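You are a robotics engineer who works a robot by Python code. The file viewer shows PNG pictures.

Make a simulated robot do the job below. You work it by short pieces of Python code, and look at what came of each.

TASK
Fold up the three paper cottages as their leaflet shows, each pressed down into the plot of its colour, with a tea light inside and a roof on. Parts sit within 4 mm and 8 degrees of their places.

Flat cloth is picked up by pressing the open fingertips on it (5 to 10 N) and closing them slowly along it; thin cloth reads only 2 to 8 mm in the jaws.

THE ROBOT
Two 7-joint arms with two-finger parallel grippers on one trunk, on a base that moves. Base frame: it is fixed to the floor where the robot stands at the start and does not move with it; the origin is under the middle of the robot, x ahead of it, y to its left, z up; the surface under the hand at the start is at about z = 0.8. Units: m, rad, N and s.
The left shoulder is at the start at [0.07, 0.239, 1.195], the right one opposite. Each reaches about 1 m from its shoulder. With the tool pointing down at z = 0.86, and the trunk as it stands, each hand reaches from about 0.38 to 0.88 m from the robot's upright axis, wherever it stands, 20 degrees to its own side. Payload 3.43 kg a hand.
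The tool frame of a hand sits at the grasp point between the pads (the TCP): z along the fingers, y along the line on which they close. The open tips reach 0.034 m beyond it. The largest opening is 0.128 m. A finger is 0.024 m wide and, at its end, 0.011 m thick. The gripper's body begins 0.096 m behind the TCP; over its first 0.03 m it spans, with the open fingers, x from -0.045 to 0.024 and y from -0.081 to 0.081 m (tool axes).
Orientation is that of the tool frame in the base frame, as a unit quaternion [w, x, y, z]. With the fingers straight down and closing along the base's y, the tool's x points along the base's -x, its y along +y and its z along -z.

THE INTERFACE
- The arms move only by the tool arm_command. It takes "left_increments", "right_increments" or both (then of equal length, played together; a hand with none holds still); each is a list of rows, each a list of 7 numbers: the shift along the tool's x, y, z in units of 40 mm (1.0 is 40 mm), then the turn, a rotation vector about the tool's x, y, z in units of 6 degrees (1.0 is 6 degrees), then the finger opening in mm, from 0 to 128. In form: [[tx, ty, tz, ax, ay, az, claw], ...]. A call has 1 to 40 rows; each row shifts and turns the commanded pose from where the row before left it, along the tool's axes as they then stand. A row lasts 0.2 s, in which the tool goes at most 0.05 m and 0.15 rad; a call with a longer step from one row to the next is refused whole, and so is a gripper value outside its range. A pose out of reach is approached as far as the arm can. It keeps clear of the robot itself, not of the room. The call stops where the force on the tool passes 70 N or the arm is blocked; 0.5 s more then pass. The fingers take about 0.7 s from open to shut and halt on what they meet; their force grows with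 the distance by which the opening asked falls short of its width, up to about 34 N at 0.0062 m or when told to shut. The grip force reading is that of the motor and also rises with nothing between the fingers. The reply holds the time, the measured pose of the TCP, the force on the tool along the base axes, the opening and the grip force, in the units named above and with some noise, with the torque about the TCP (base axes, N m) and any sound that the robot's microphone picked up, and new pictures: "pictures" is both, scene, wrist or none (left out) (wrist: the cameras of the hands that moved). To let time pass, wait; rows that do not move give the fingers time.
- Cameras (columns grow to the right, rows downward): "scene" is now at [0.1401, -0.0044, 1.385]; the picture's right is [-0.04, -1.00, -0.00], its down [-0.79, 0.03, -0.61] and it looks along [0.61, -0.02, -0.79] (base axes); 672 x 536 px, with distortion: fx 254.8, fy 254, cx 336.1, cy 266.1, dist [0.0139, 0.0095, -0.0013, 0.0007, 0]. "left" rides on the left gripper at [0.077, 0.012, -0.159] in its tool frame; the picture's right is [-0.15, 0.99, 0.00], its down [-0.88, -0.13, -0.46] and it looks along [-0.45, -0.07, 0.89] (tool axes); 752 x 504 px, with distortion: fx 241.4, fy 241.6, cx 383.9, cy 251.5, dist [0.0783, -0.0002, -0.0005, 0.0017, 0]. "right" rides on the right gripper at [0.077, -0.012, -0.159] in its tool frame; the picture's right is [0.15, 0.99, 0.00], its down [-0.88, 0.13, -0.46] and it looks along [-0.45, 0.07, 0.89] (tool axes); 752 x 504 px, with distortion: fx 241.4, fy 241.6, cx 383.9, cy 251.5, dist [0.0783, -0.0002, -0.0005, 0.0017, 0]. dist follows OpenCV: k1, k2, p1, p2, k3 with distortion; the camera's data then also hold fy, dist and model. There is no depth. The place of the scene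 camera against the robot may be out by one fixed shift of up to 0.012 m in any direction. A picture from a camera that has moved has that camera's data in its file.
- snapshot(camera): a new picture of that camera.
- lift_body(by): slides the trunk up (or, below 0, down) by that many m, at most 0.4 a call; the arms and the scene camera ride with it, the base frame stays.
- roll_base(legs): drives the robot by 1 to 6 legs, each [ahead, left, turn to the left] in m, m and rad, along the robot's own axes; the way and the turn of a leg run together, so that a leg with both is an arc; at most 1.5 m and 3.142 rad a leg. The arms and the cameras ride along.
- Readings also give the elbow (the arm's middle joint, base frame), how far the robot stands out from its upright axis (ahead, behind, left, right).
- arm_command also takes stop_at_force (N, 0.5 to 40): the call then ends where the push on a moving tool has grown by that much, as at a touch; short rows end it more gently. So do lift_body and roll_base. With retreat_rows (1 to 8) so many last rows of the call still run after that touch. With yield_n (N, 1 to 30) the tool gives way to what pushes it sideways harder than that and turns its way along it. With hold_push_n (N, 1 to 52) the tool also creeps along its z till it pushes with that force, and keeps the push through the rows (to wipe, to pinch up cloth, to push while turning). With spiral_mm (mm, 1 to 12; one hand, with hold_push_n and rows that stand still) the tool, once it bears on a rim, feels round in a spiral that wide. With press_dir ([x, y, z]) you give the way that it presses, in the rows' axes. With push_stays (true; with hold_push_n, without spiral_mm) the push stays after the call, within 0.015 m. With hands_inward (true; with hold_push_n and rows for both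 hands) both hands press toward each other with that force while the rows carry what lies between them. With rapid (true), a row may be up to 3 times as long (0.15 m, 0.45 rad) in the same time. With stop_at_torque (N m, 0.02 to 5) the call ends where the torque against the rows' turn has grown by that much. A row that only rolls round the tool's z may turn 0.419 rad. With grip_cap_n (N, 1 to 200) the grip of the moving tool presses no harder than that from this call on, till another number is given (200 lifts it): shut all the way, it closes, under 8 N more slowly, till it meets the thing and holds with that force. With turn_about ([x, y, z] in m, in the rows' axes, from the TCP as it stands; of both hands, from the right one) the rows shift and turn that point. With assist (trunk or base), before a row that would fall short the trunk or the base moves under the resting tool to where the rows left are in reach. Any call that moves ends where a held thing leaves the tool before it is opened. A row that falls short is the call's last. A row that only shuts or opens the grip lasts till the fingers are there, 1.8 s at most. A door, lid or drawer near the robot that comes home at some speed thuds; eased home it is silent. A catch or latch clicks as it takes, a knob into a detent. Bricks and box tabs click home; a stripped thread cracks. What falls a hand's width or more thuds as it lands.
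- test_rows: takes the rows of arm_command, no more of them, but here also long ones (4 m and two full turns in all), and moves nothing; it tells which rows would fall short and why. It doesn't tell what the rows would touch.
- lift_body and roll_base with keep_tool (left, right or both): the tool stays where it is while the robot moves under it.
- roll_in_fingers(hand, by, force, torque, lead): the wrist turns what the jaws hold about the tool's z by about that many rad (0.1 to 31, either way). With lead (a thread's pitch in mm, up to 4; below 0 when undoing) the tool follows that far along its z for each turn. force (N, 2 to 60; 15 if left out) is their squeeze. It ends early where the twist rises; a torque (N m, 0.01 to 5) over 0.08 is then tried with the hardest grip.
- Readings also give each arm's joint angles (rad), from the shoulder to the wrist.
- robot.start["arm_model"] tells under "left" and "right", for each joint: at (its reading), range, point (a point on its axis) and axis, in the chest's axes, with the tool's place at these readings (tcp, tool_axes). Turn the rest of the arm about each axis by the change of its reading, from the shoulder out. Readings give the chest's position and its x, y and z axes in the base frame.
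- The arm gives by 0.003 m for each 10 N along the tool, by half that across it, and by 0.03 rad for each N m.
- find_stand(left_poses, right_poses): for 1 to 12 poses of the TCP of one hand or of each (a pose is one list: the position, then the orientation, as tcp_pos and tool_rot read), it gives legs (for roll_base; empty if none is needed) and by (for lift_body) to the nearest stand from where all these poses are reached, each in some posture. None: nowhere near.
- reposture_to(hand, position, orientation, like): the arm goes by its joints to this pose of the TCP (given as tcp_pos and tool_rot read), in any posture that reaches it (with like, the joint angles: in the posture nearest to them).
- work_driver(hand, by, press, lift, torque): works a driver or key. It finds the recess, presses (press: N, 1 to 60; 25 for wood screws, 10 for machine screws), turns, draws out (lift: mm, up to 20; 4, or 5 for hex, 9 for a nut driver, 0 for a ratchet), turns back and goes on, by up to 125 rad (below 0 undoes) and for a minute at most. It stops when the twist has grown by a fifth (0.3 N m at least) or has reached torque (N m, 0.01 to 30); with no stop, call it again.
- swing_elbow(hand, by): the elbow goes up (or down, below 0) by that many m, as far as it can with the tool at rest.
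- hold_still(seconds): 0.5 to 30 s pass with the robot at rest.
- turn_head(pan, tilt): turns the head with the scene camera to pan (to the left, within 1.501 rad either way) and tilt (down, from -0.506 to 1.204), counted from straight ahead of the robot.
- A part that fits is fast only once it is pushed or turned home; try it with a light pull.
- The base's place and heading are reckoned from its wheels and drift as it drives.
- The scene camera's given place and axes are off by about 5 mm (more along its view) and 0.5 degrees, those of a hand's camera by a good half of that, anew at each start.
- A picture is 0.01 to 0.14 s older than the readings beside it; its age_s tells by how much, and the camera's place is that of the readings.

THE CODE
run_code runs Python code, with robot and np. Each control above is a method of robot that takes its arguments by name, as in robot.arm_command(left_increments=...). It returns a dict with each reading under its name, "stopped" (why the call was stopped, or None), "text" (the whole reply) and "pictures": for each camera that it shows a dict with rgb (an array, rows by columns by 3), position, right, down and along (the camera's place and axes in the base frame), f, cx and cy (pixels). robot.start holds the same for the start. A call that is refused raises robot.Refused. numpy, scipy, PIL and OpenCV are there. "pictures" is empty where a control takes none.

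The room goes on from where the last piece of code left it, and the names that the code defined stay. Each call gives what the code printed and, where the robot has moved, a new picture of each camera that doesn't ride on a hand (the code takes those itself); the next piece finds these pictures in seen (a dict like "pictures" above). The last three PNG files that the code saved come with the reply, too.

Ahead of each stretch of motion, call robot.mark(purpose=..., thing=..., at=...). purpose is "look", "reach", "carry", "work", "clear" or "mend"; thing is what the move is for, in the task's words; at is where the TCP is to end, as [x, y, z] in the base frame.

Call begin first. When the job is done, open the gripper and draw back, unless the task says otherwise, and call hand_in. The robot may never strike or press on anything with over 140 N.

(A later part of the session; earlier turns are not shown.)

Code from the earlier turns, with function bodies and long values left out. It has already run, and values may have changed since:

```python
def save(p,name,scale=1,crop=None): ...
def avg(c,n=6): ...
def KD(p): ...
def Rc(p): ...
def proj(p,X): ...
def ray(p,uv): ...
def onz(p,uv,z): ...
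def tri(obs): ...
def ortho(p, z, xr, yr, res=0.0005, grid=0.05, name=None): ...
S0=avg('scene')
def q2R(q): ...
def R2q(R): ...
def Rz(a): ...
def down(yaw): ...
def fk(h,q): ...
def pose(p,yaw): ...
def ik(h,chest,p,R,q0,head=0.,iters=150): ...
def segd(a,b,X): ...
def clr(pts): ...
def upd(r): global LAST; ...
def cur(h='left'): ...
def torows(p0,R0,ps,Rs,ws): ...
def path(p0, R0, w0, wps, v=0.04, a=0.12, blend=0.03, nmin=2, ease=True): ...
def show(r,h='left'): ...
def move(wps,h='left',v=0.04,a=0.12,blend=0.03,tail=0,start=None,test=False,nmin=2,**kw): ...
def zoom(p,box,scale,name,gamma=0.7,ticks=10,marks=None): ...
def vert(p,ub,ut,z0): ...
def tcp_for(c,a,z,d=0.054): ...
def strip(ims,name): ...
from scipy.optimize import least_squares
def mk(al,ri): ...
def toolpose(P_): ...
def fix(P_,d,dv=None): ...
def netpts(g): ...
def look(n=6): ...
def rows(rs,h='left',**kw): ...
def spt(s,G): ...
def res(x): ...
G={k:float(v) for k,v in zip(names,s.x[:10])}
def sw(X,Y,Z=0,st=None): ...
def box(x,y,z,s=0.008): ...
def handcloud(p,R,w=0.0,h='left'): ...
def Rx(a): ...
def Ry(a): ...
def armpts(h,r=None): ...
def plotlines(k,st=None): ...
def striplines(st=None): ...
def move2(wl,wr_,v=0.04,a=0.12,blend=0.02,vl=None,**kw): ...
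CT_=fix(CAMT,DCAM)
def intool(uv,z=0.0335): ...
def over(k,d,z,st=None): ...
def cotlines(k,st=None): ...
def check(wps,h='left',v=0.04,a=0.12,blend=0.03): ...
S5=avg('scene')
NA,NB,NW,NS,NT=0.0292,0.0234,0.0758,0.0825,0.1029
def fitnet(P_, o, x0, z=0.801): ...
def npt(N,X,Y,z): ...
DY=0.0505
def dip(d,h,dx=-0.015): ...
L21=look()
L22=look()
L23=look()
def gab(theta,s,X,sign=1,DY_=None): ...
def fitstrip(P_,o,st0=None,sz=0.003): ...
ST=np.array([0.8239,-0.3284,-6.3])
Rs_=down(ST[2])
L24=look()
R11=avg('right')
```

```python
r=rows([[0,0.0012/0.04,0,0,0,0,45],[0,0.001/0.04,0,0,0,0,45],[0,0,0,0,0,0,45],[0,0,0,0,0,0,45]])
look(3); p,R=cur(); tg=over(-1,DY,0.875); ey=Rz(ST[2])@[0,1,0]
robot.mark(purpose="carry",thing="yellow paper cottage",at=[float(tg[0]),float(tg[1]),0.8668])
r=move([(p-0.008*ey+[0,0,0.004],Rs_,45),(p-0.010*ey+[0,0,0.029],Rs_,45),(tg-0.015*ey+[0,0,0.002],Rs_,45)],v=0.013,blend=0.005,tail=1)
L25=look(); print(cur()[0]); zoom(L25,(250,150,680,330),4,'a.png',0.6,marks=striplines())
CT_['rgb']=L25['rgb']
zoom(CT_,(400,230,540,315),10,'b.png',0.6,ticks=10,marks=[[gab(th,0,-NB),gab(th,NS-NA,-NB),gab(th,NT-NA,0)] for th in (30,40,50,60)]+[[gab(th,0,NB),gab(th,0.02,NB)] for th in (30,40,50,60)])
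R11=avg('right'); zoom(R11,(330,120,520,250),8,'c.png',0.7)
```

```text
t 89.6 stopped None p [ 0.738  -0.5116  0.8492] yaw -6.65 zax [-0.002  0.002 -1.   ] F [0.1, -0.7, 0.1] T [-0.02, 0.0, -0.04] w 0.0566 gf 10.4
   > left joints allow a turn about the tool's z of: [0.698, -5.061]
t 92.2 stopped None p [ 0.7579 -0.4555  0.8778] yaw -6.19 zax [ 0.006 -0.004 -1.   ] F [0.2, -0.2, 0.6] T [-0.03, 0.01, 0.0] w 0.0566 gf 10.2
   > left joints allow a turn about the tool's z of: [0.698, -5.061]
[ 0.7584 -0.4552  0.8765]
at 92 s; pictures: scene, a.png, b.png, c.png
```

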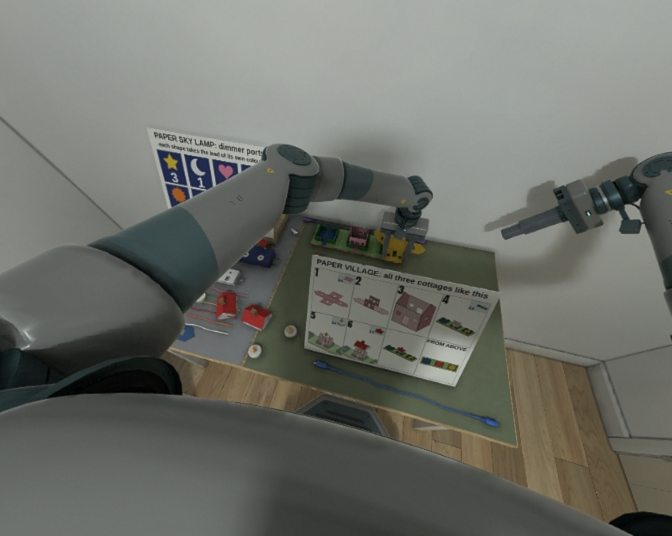

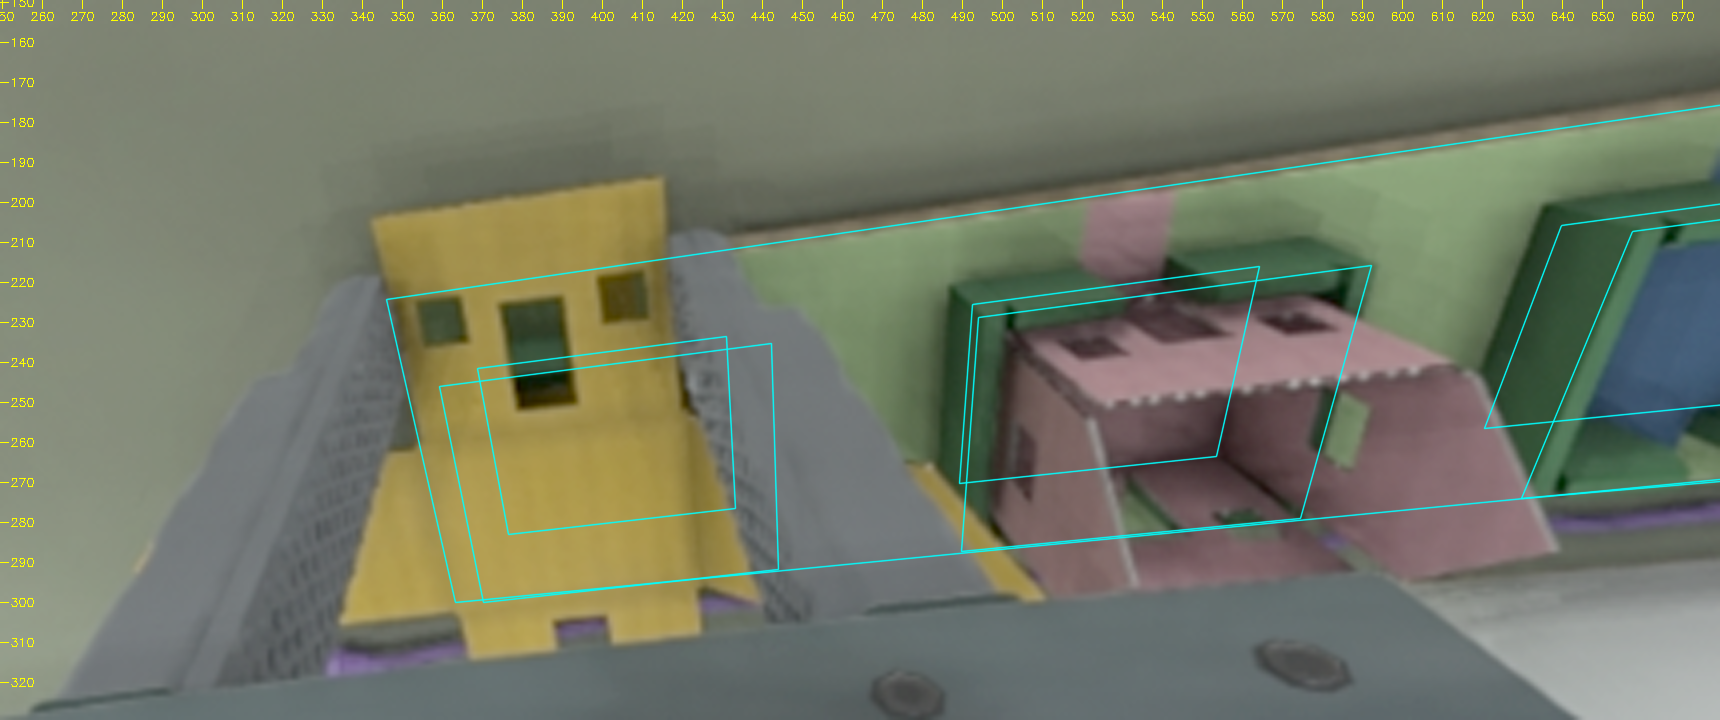

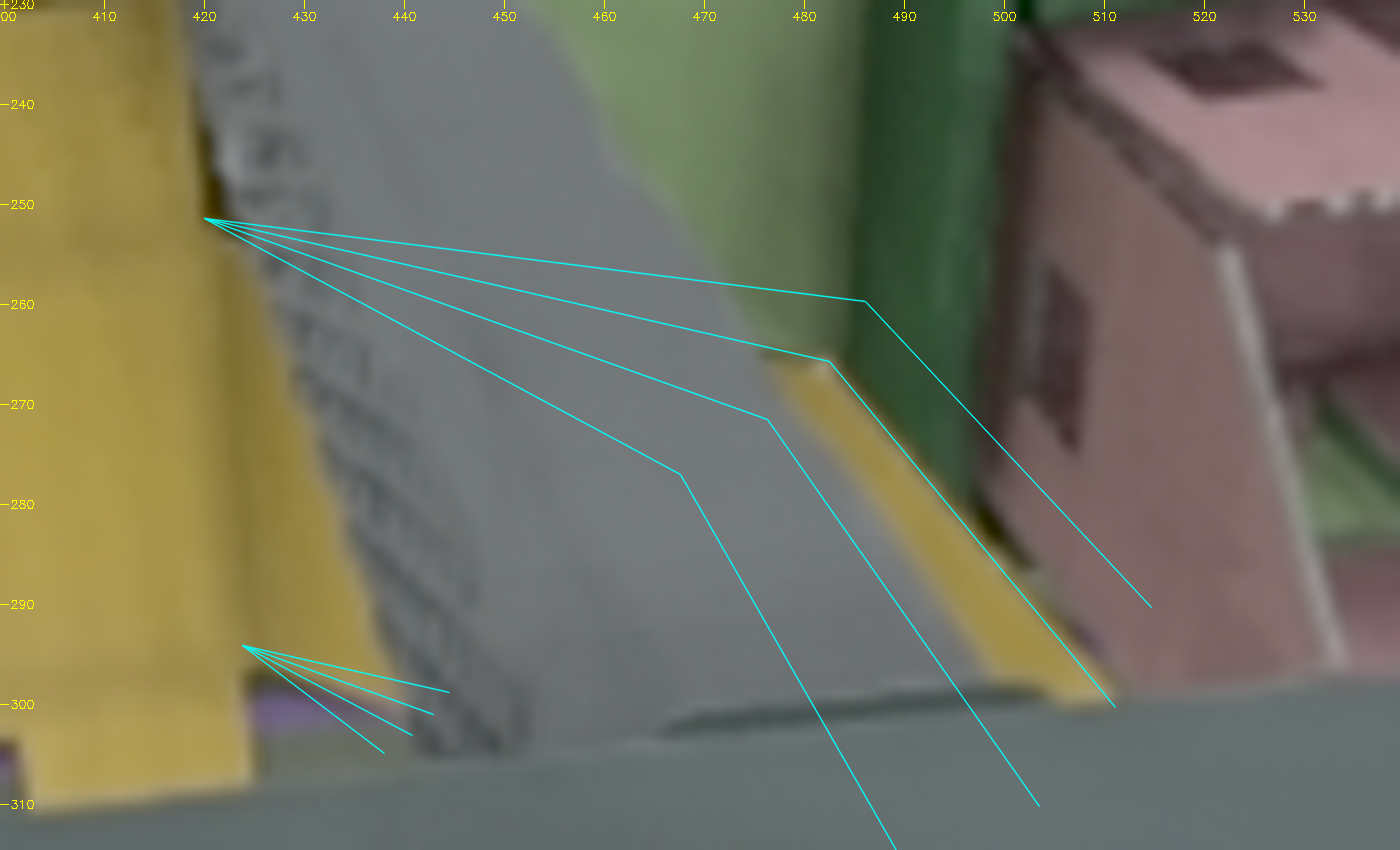

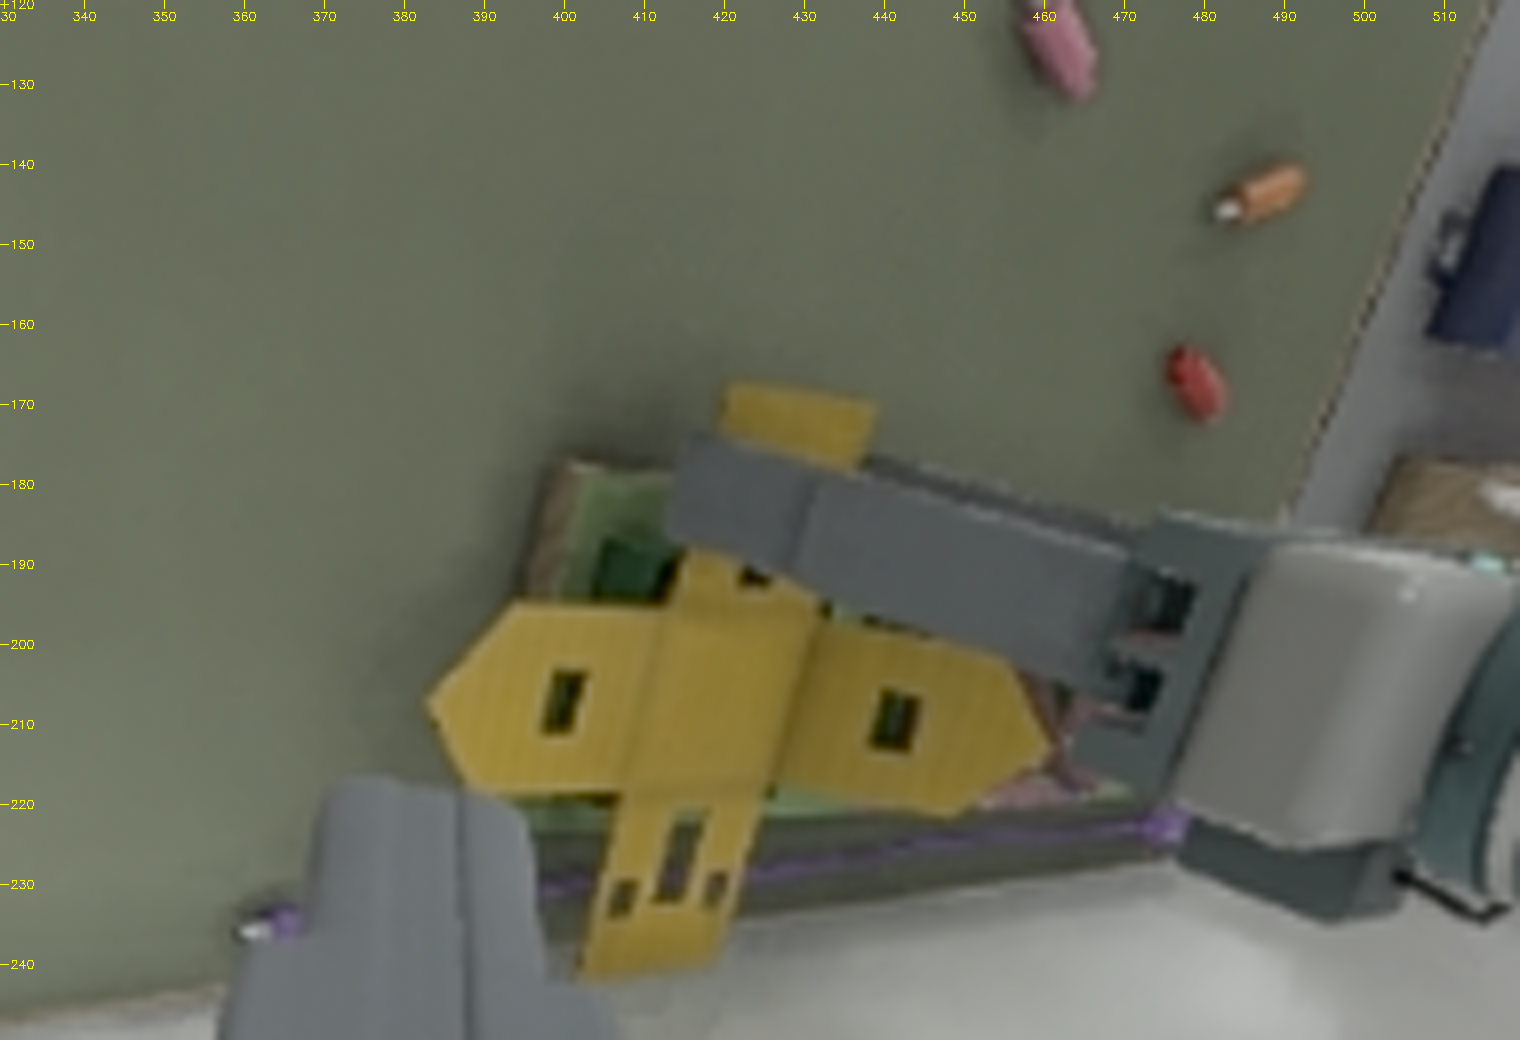

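```python
zoom(L25,(430,170,700,300),6,'a.png',0.6)
zoom(L25,(320,180,450,320),9,'b.png',0.5,marks=None)
```

```text
at 92 s; pictures: a.png, b.png
```

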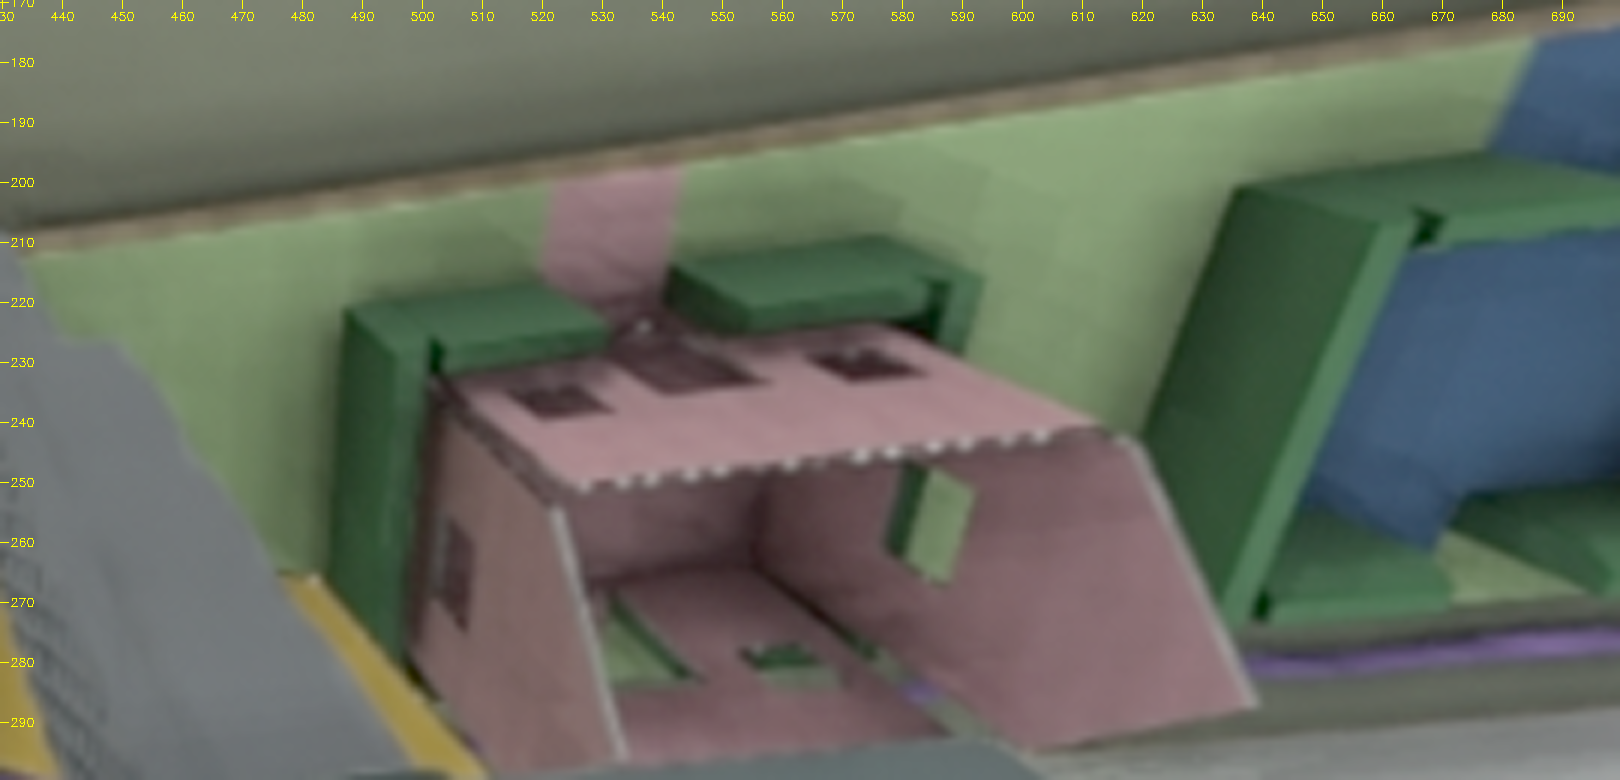

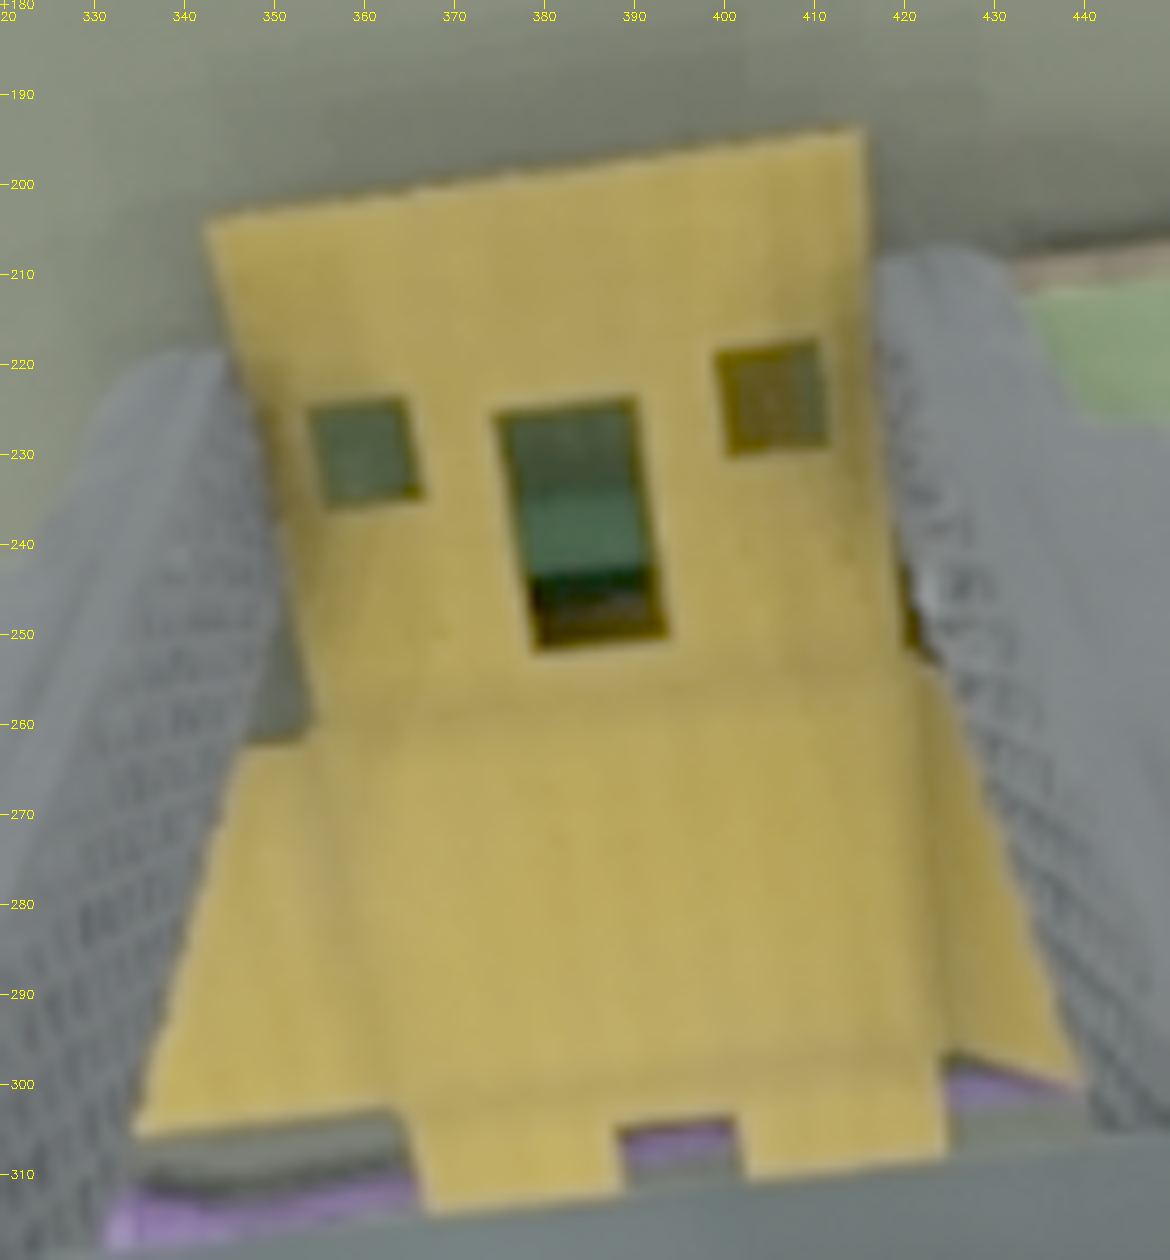

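```python
f=fitstrip(L25,{'-SX,g,0':(543.5,196.7),'-SX,-g,0':(522,199.7),'-ox,-oy,0':(487.3,220.7),'-ox,-oy,H':(495,228.7),'-ox,g,0':(540.5,213.5),'-ox,-g,0':(519.5,216.5),'-ox,oy,0':(576,208.3),'-ox,oy,H':(593.5,215.7),'-ox,P-oy,0':(635.5,201),'-ox,P-oy,H':(659.5,207),'-SX,P-g,0':(685.5,175.7),'-ox,P-g,0':(677.5,194.7),'ix,P+g,0':(673,252)})
X=intool([[342,203.8],[415.6,193.3],[364.3,302.7],[423.8,295.5]]); print(X, 'centre',(X[:2,0].mean()-NW+X[2:,0].mean()+NB)/2,X[:,1].mean())
p,R=cur(); c=R.T@(sw(0,-G['P'],G['H']+f[3],f[:3])-p); print('plot centre in tool',c,'yaw',np.degrees(np.arctan2(-R[0,1],R[1,1])),R[:,2])
```

```text
strip [ 0.8236 -0.3278 -6.3836  0.0009] cost 5.3 27
[[ 0.0244 -0.0289  0.0335]
 [ 0.0242  0.0296  0.0335]
 [-0.0759 -0.0294  0.0335]
 [-0.0756  0.0291  0.0335]] centre -0.05192925365703549 8.184026669679628e-05
plot centre in tool [-0.0505  0.0138  0.0435] yaw -5.958617931169282 [ 0.0061 -0.0025 -1.    ]
at 92 s; pictures: none, as the robot has not moved
```

```python
ST=f[:3].copy(); Rs_=down(ST[2]); DY=0.0518
tg=over(-1,DY,G['zs']+G['H']+f[3]+0.0345)
r=move([(tg+[0,0,0.004],Rs_,45),(tg,Rs_,45)],v=0.005,blend=0.002,tail=2)
L26=look(); print(cur()[0],tg); zoom(L26,(300,170,680,320),4,'a.png',0.6,marks=striplines())
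zoom(L26,(320,180,540,320),7,'b.png',0.5)
R11=avg('right'); zoom(R11,(330,120,520,250),8,'c.png',0.7)
```

```text
t 93.9 stopped None p [ 0.7586 -0.4403  0.8685] yaw -6.42 zax [-0.004 -0.002 -1.   ] F [-0.5, -0.3, 0.0] T [0.01, 0.04, 0.01] w 0.0566 gf 9.8
   > left joints allow a turn about the tool's z of: [0.698, -5.061]
[ 0.7578 -0.4408  0.8687] [ 0.7588 -0.4411  0.8678]
at 94 s; pictures: scene, a.png, b.png, c.png
```

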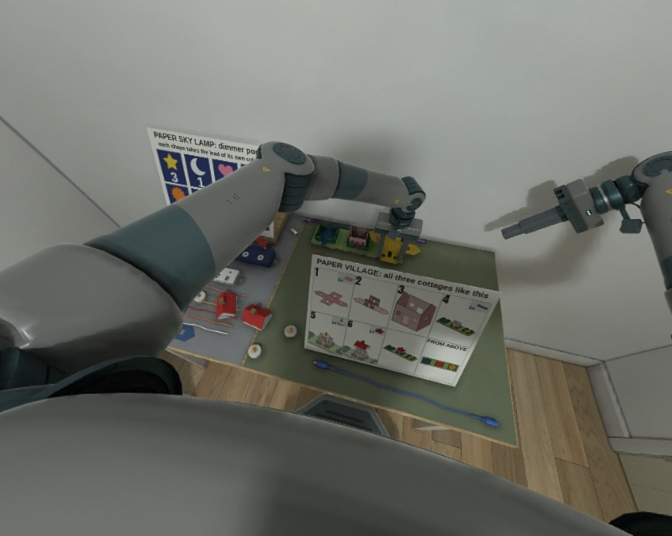

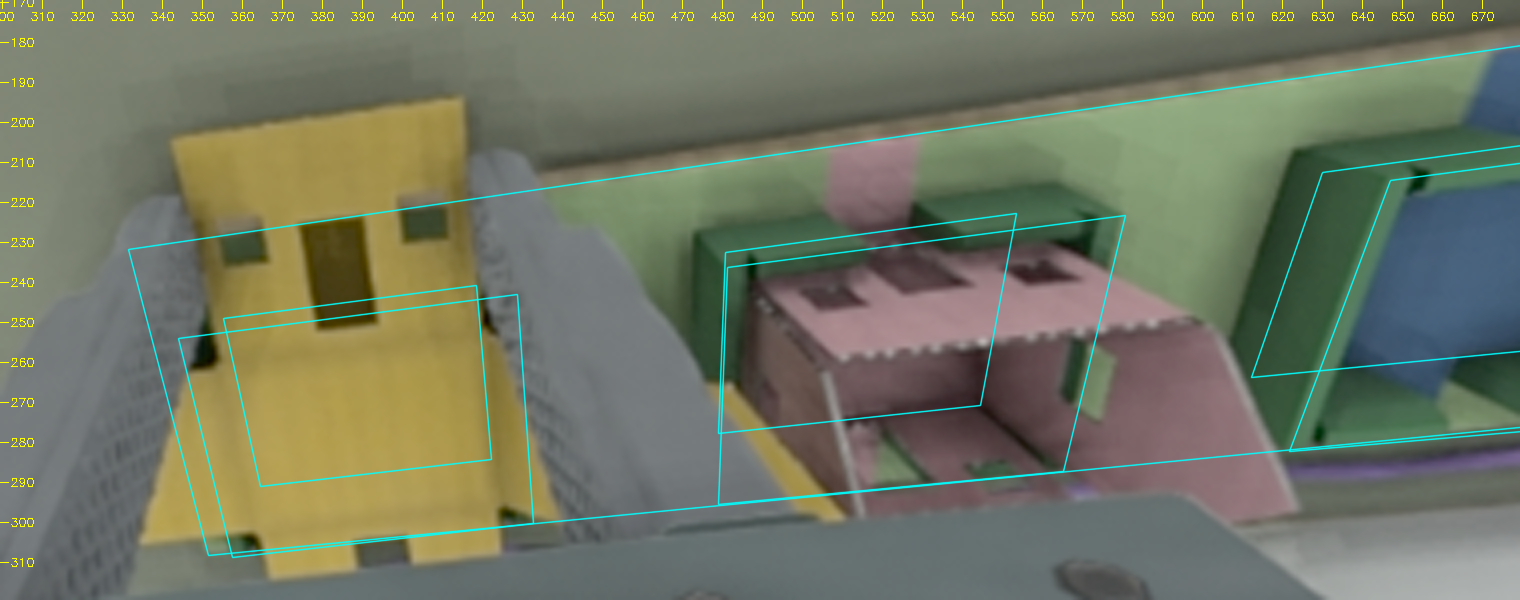

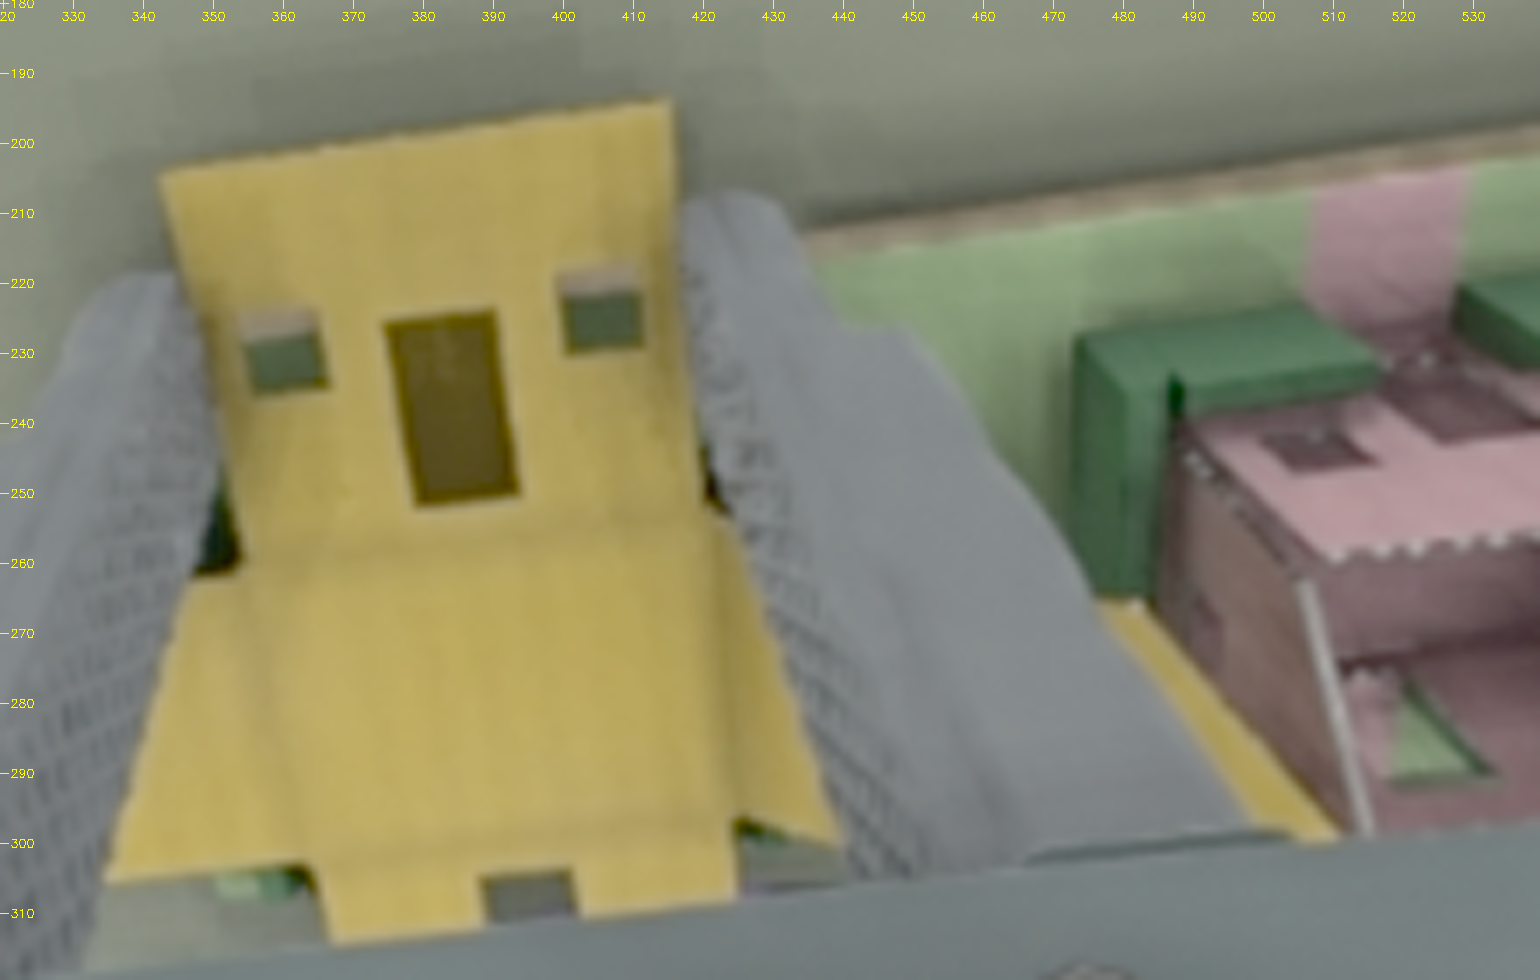

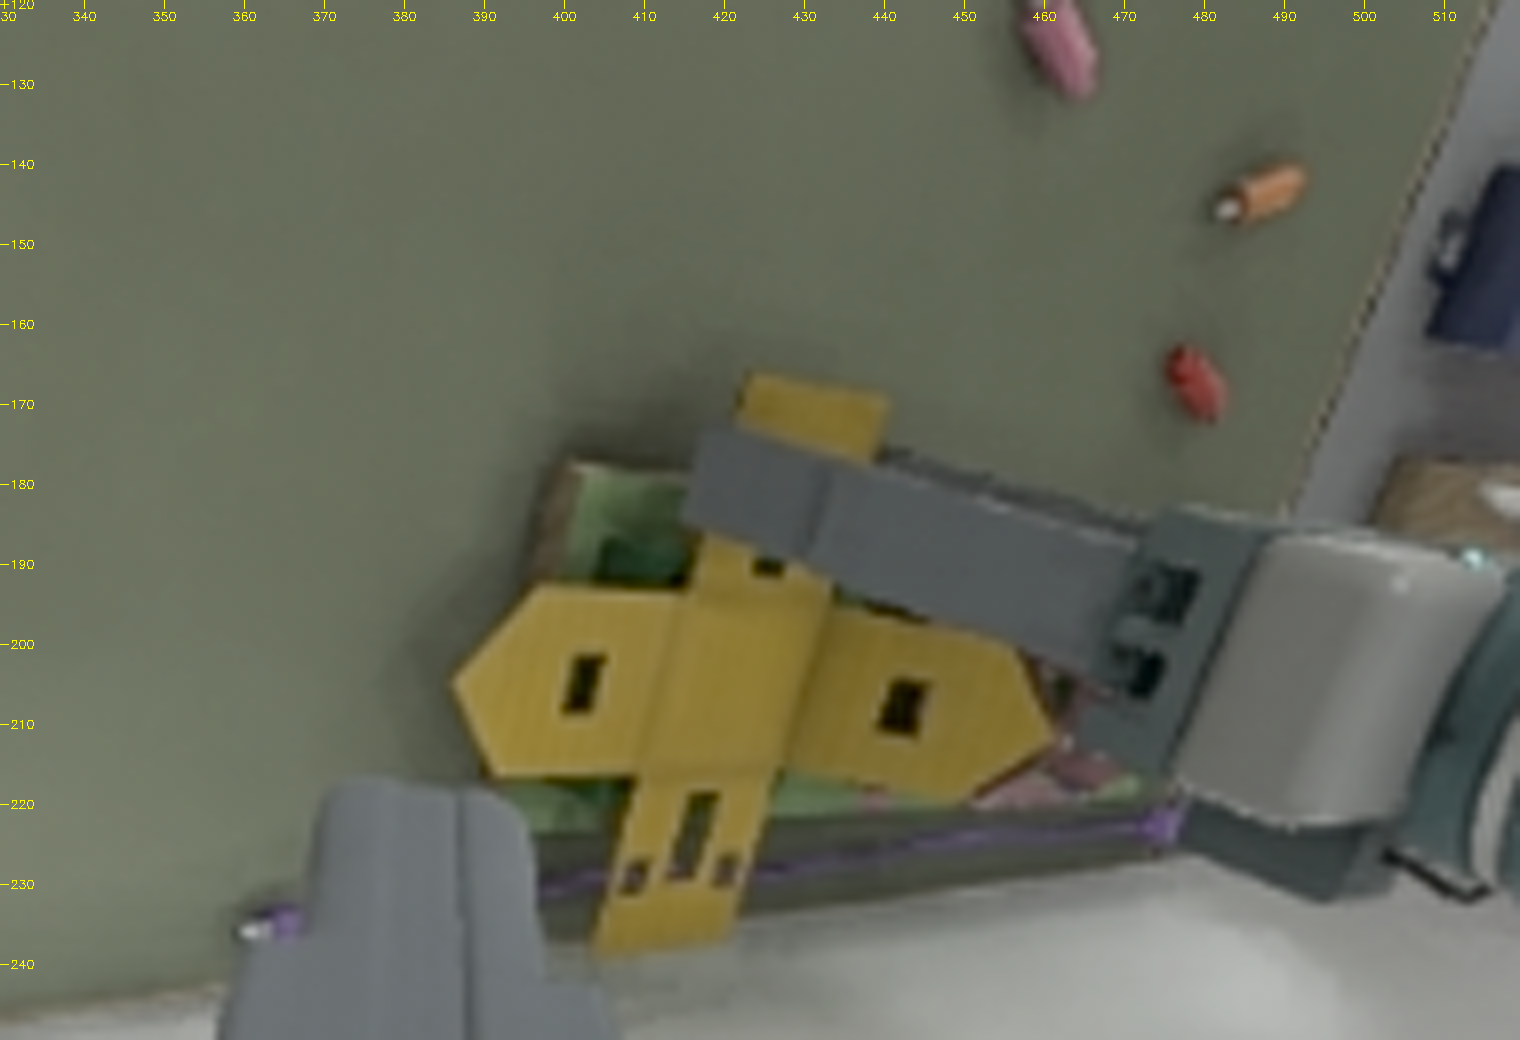

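```python
r=rows([[-0.0007/0.04,0,0.001/0.04,0,0,0,45],[0,0,0,0,0,0,45]])
r=rows([[0,0,0,0,0,0,67]],grip_cap_n=200)
look(3); p,R=cur()
tg=over(-1,0.0,0.877)
robot.mark(purpose="work",thing="yellow paper cottage",at=[float(tg[0]),float(tg[1]),0.848])
r=move([(p+[0,0,0.014],Rs_,67),(p+[0.012,-0.001,0.018],Rs_,20),(tg+[0,0,0.003],Rs_,12),(tg,Rs_,12)],v=0.012,blend=0.005,tail=1)
L27=look(); print(cur()[0],tg)
zoom(L27,(250,100,560,310),5,'a.png',0.6,marks=striplines())
```

```text
t 94.5 stopped None p [ 0.7591 -0.4401  0.8679] yaw -6.42 zax [-0.004 -0.002 -1.   ] F [0.5, -0.1, -0.3] T [0.0, -0.02, 0.01] w 0.0566 gf 10.8
   > left joints allow a turn about the tool's z of: [0.698, -5.061]
t 95.0 stopped None p [ 0.7594 -0.4411  0.8682] yaw -6.42 zax [-0.008 -0.004 -1.   ] F [-0.7, -0.6, -0.4] T [0.01, 0.0, -0.02] w 0.0668 gf 0.1
   > left joints allow a turn about the tool's z of: [0.698, -5.061]
t 98.2 stopped None p [ 0.8118 -0.4471  0.8765] yaw -6.65 zax [ 0.006  0.006 -1.   ] F [-0.9, 0.2, -0.2] T [0.02, -0.03, -0.01] w 0.0125 gf 0.0
   > left joints allow a turn about the tool's z of: [0.524, -5.411]
[ 0.8103 -0.4477  0.8763] [ 0.8103 -0.4469  0.877 ]
at 98 s; pictures: scene, a.png
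```

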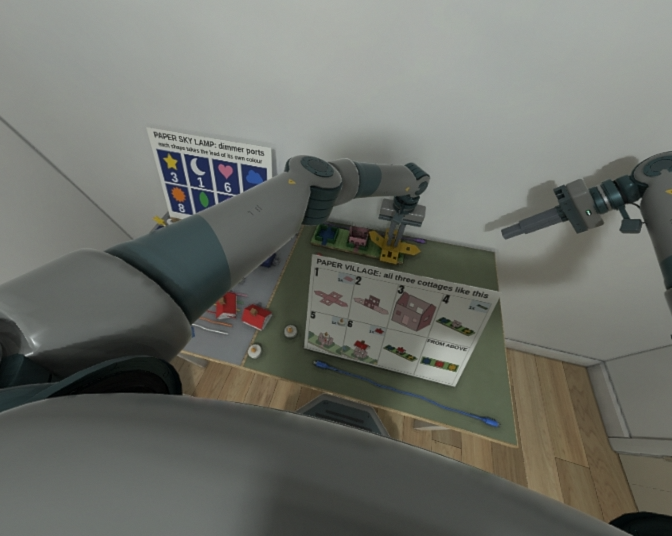

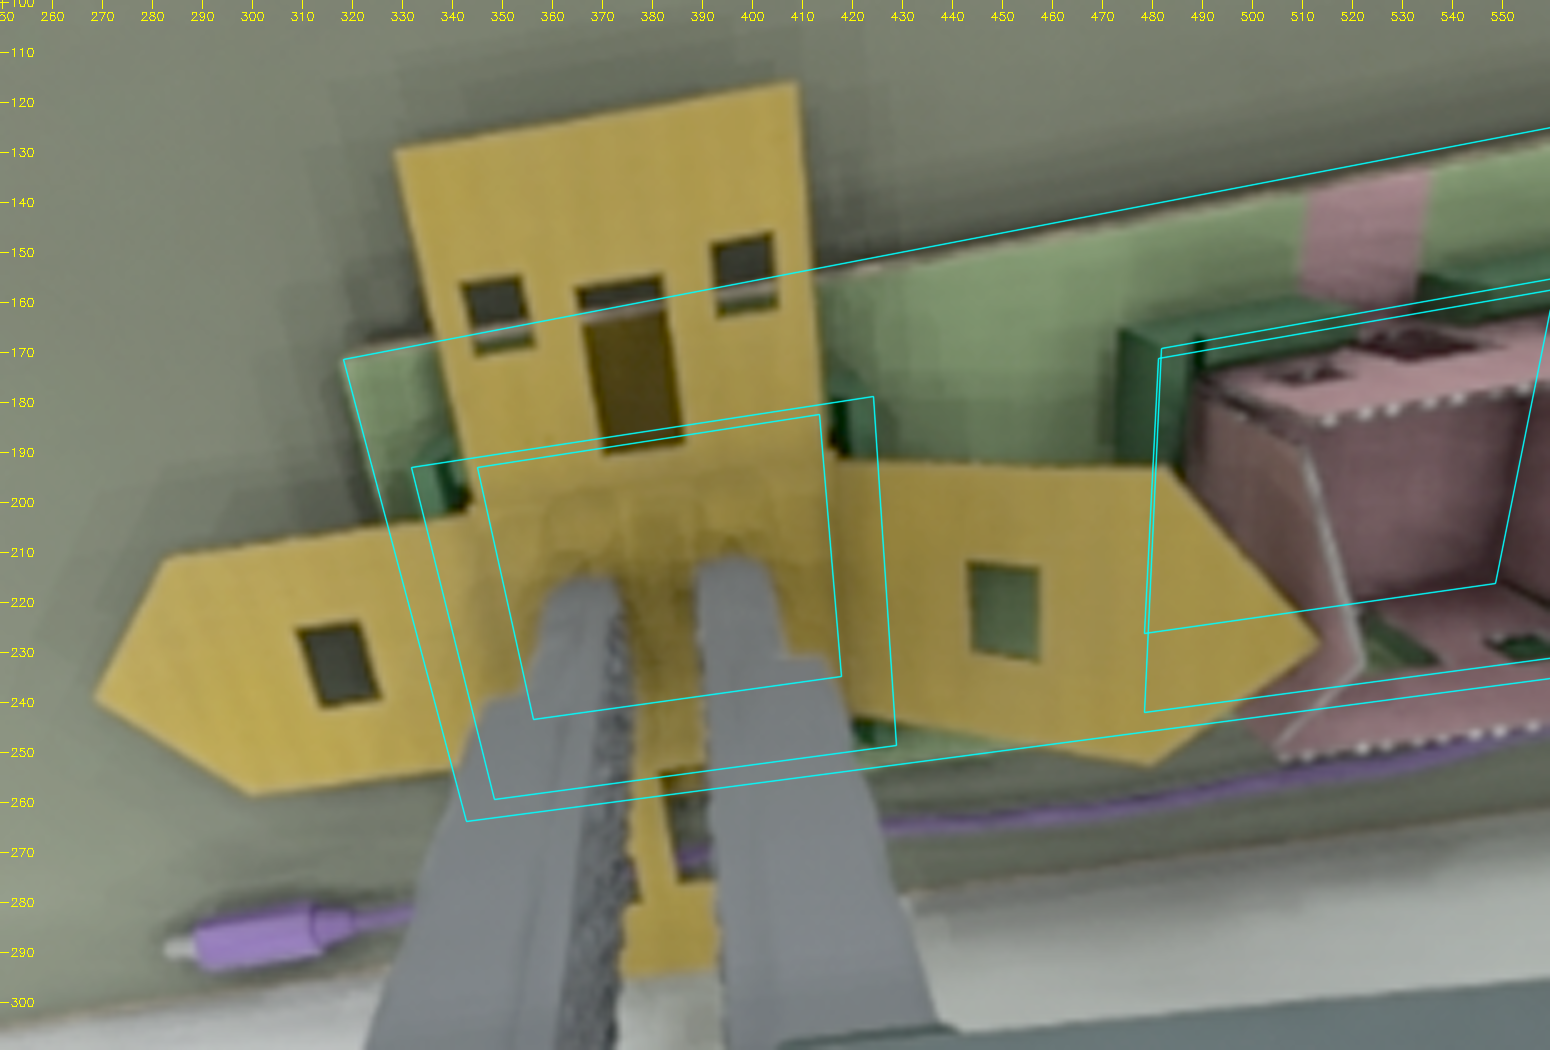

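```python
p,R=cur()
r=move([([tg[0],tg[1],0.869],Rs_,11),([tg[0],tg[1],0.8445],Rs_,11)],v=0.0025,blend=0.002,stop_at_force=36,tail=4)
L28=look(); print(cur()[0]); zoom(L28,(280,140,560,320),5,'a.png',0.6,marks=cotlines(-1))
R11=avg('right'); zoom(R11,(370,150,520,250),9,'c.png',0.7)
```

```text
t 102.1 stopped None p [ 0.812  -0.4481  0.8487] yaw -6.65 zax [-0.002 -0.006 -1.   ] F [-0.1, -0.4, 6.3] T [0.04, 0.0, 0.0] w 0.0113 gf 0.0
   > left joints allow a turn about the tool's z of: [0.349, -5.411]
[ 0.8125 -0.4469  0.8469]
at 102 s; pictures: scene, a.png, c.png
```

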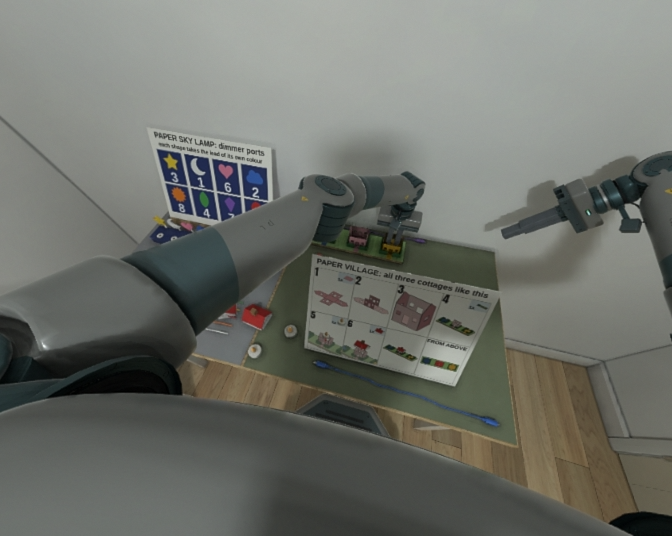

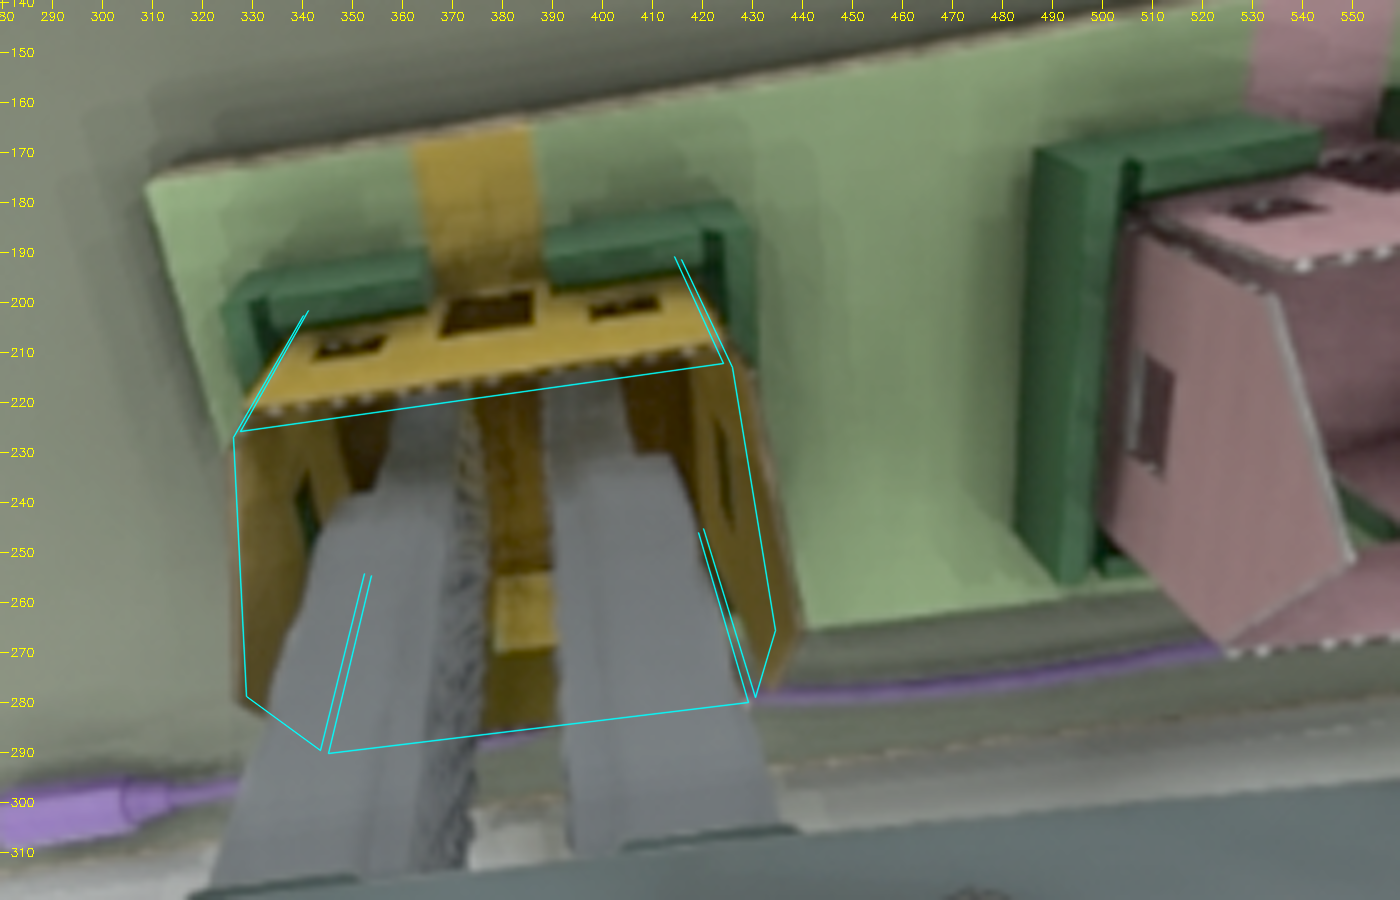

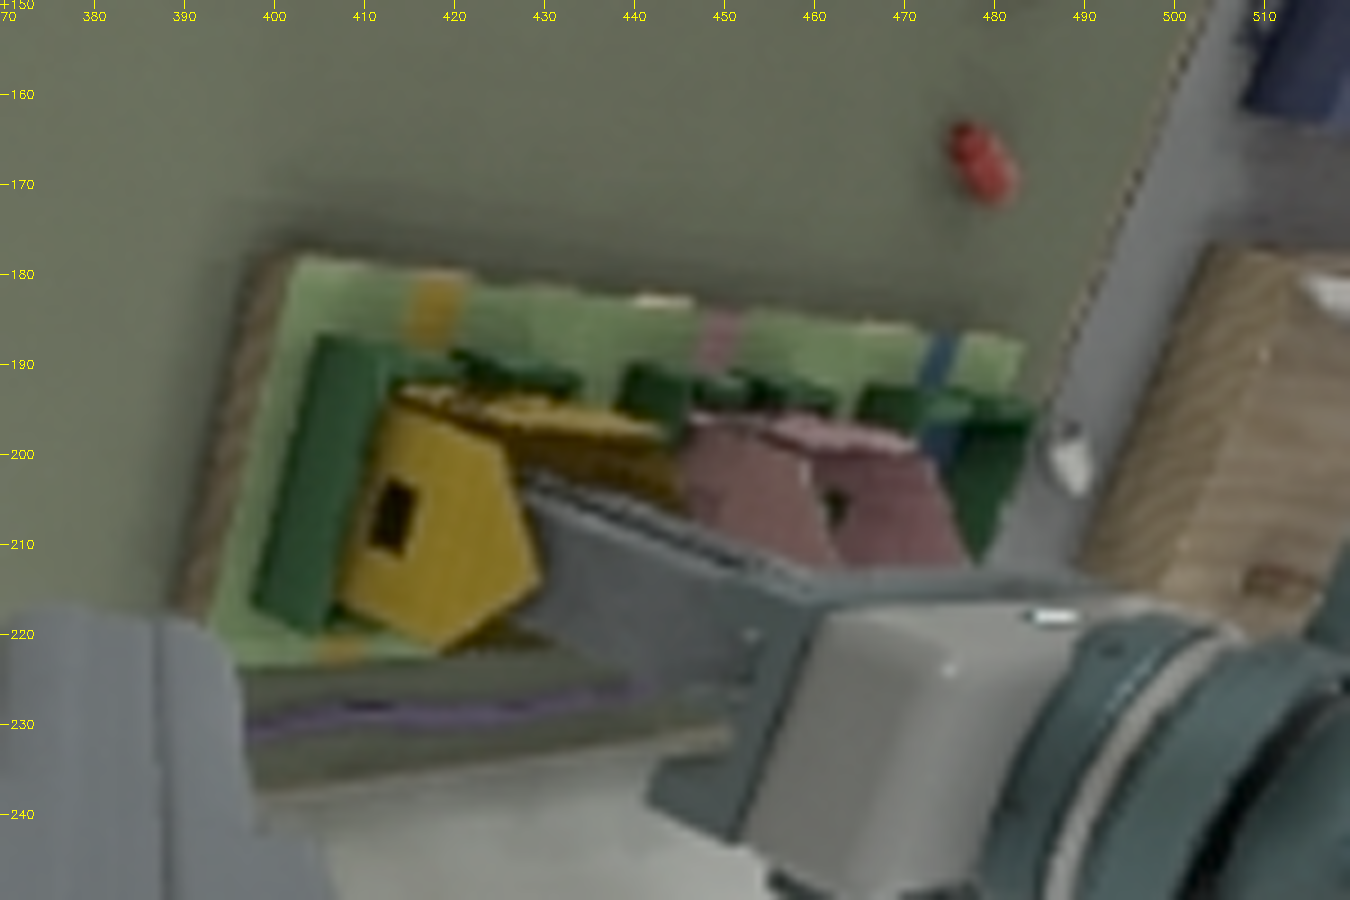

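```python
r=rows([[0,0,0.0012/0.04,0,0,0,11],[0,0,0.001/0.04,0,0,0,11],[0,0,0,0,0,0,11],[0,0,0,0,0,0,11],[0,0,0,0,0,0,11]])
look(3); print(cur()[0])
print('desk',onz(S0,[[158,395],[110,500],[0,393]],0.75),onz(S5,[[185,388]],0.75))
print('blue',onz(S5,[[136,318],[194,331],[139,349],[158,353]],0.801))
p,R=cur()
wps=[([p[0],p[1],0.945],Rs_,11),([0.72,-0.36,0.965],Rs_,30),([0.70,-0.14,0.965],Rs_,60),([0.50,0.10,0.96],Rs_,70),([0.368,0.218,0.945],Rs_,70),([0.365,0.22,0.89],Rs_,70)]
check(wps)
```

```text
t 103.2 stopped None p [ 0.8121 -0.4481  0.8486] yaw -6.65 zax [-0.004 -0.006 -1.   ] F [-2.6, 1.4, 14.8] T [0.03, 0.05, 0.0] w 0.0113 gf 0.2
   > left joints allow a turn about the tool's z of: [0.349, -5.76]
[ 0.8126 -0.4469  0.8468]
desk [[0.2758 0.3903 0.75  ]
 [0.109  0.4047 0.75  ]
 [0.3021 0.7257 0.75  ]] [[0.2693 0.1027 0.75  ]]
blue [[0.4277 0.3172 0.801 ]
 [0.4159 0.124  0.801 ]
 [0.3425 0.2532 0.801 ]
 [0.34   0.1941 0.801 ]]
min clearance: leaflet, poster, wall, other hand, arm axis-leaflet, arm axis-poster [0.066 0.131 0.039 0.181 0.129 0.265] ik err 0.0001 q [ 1.55  1.85 -2.33  2.07 -2.01  0.91 -2.78]
27 every row is in reach
at 103 s; pictures: scene
```

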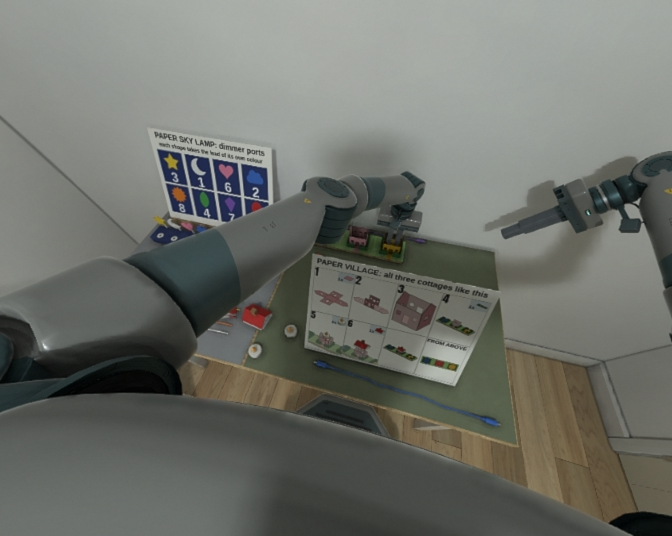

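```python
robot.mark(purpose="reach",thing="blue paper cottage",at=[0.365,0.22,0.835])
wps=[([p[0],p[1],0.955],Rs_,11),([0.72,-0.36,0.97],Rs_,30),([0.69,-0.14,0.97],Rs_,60),([0.50,0.10,0.965],Rs_,70),([0.368,0.218,0.95],Rs_,70),([0.365,0.22,0.885],Rs_,70)]
r=move(wps,blend=0.02,v=0.04)
L29=look(); save(L29,'l.png',2); zoom(L29,(270,150,500,320),7,'a.png',0.6)
R11=avg('right'); zoom(R11,(370,150,520,250),9,'c.png',0.7)
```

```text
t 110.2 stopped None p [0.3625 0.2202 0.8789] yaw -6.42 zax [ 0.002  0.002 -1.   ] F [-1.0, 0.5, -0.3] T [-0.02, 0.0, 0.03] w 0.0702 gf 0.1
   > left joints allow a turn about the tool's z of: [0.349, -6.283]
at 110 s; pictures: scene, l.png, a.png, c.png
```

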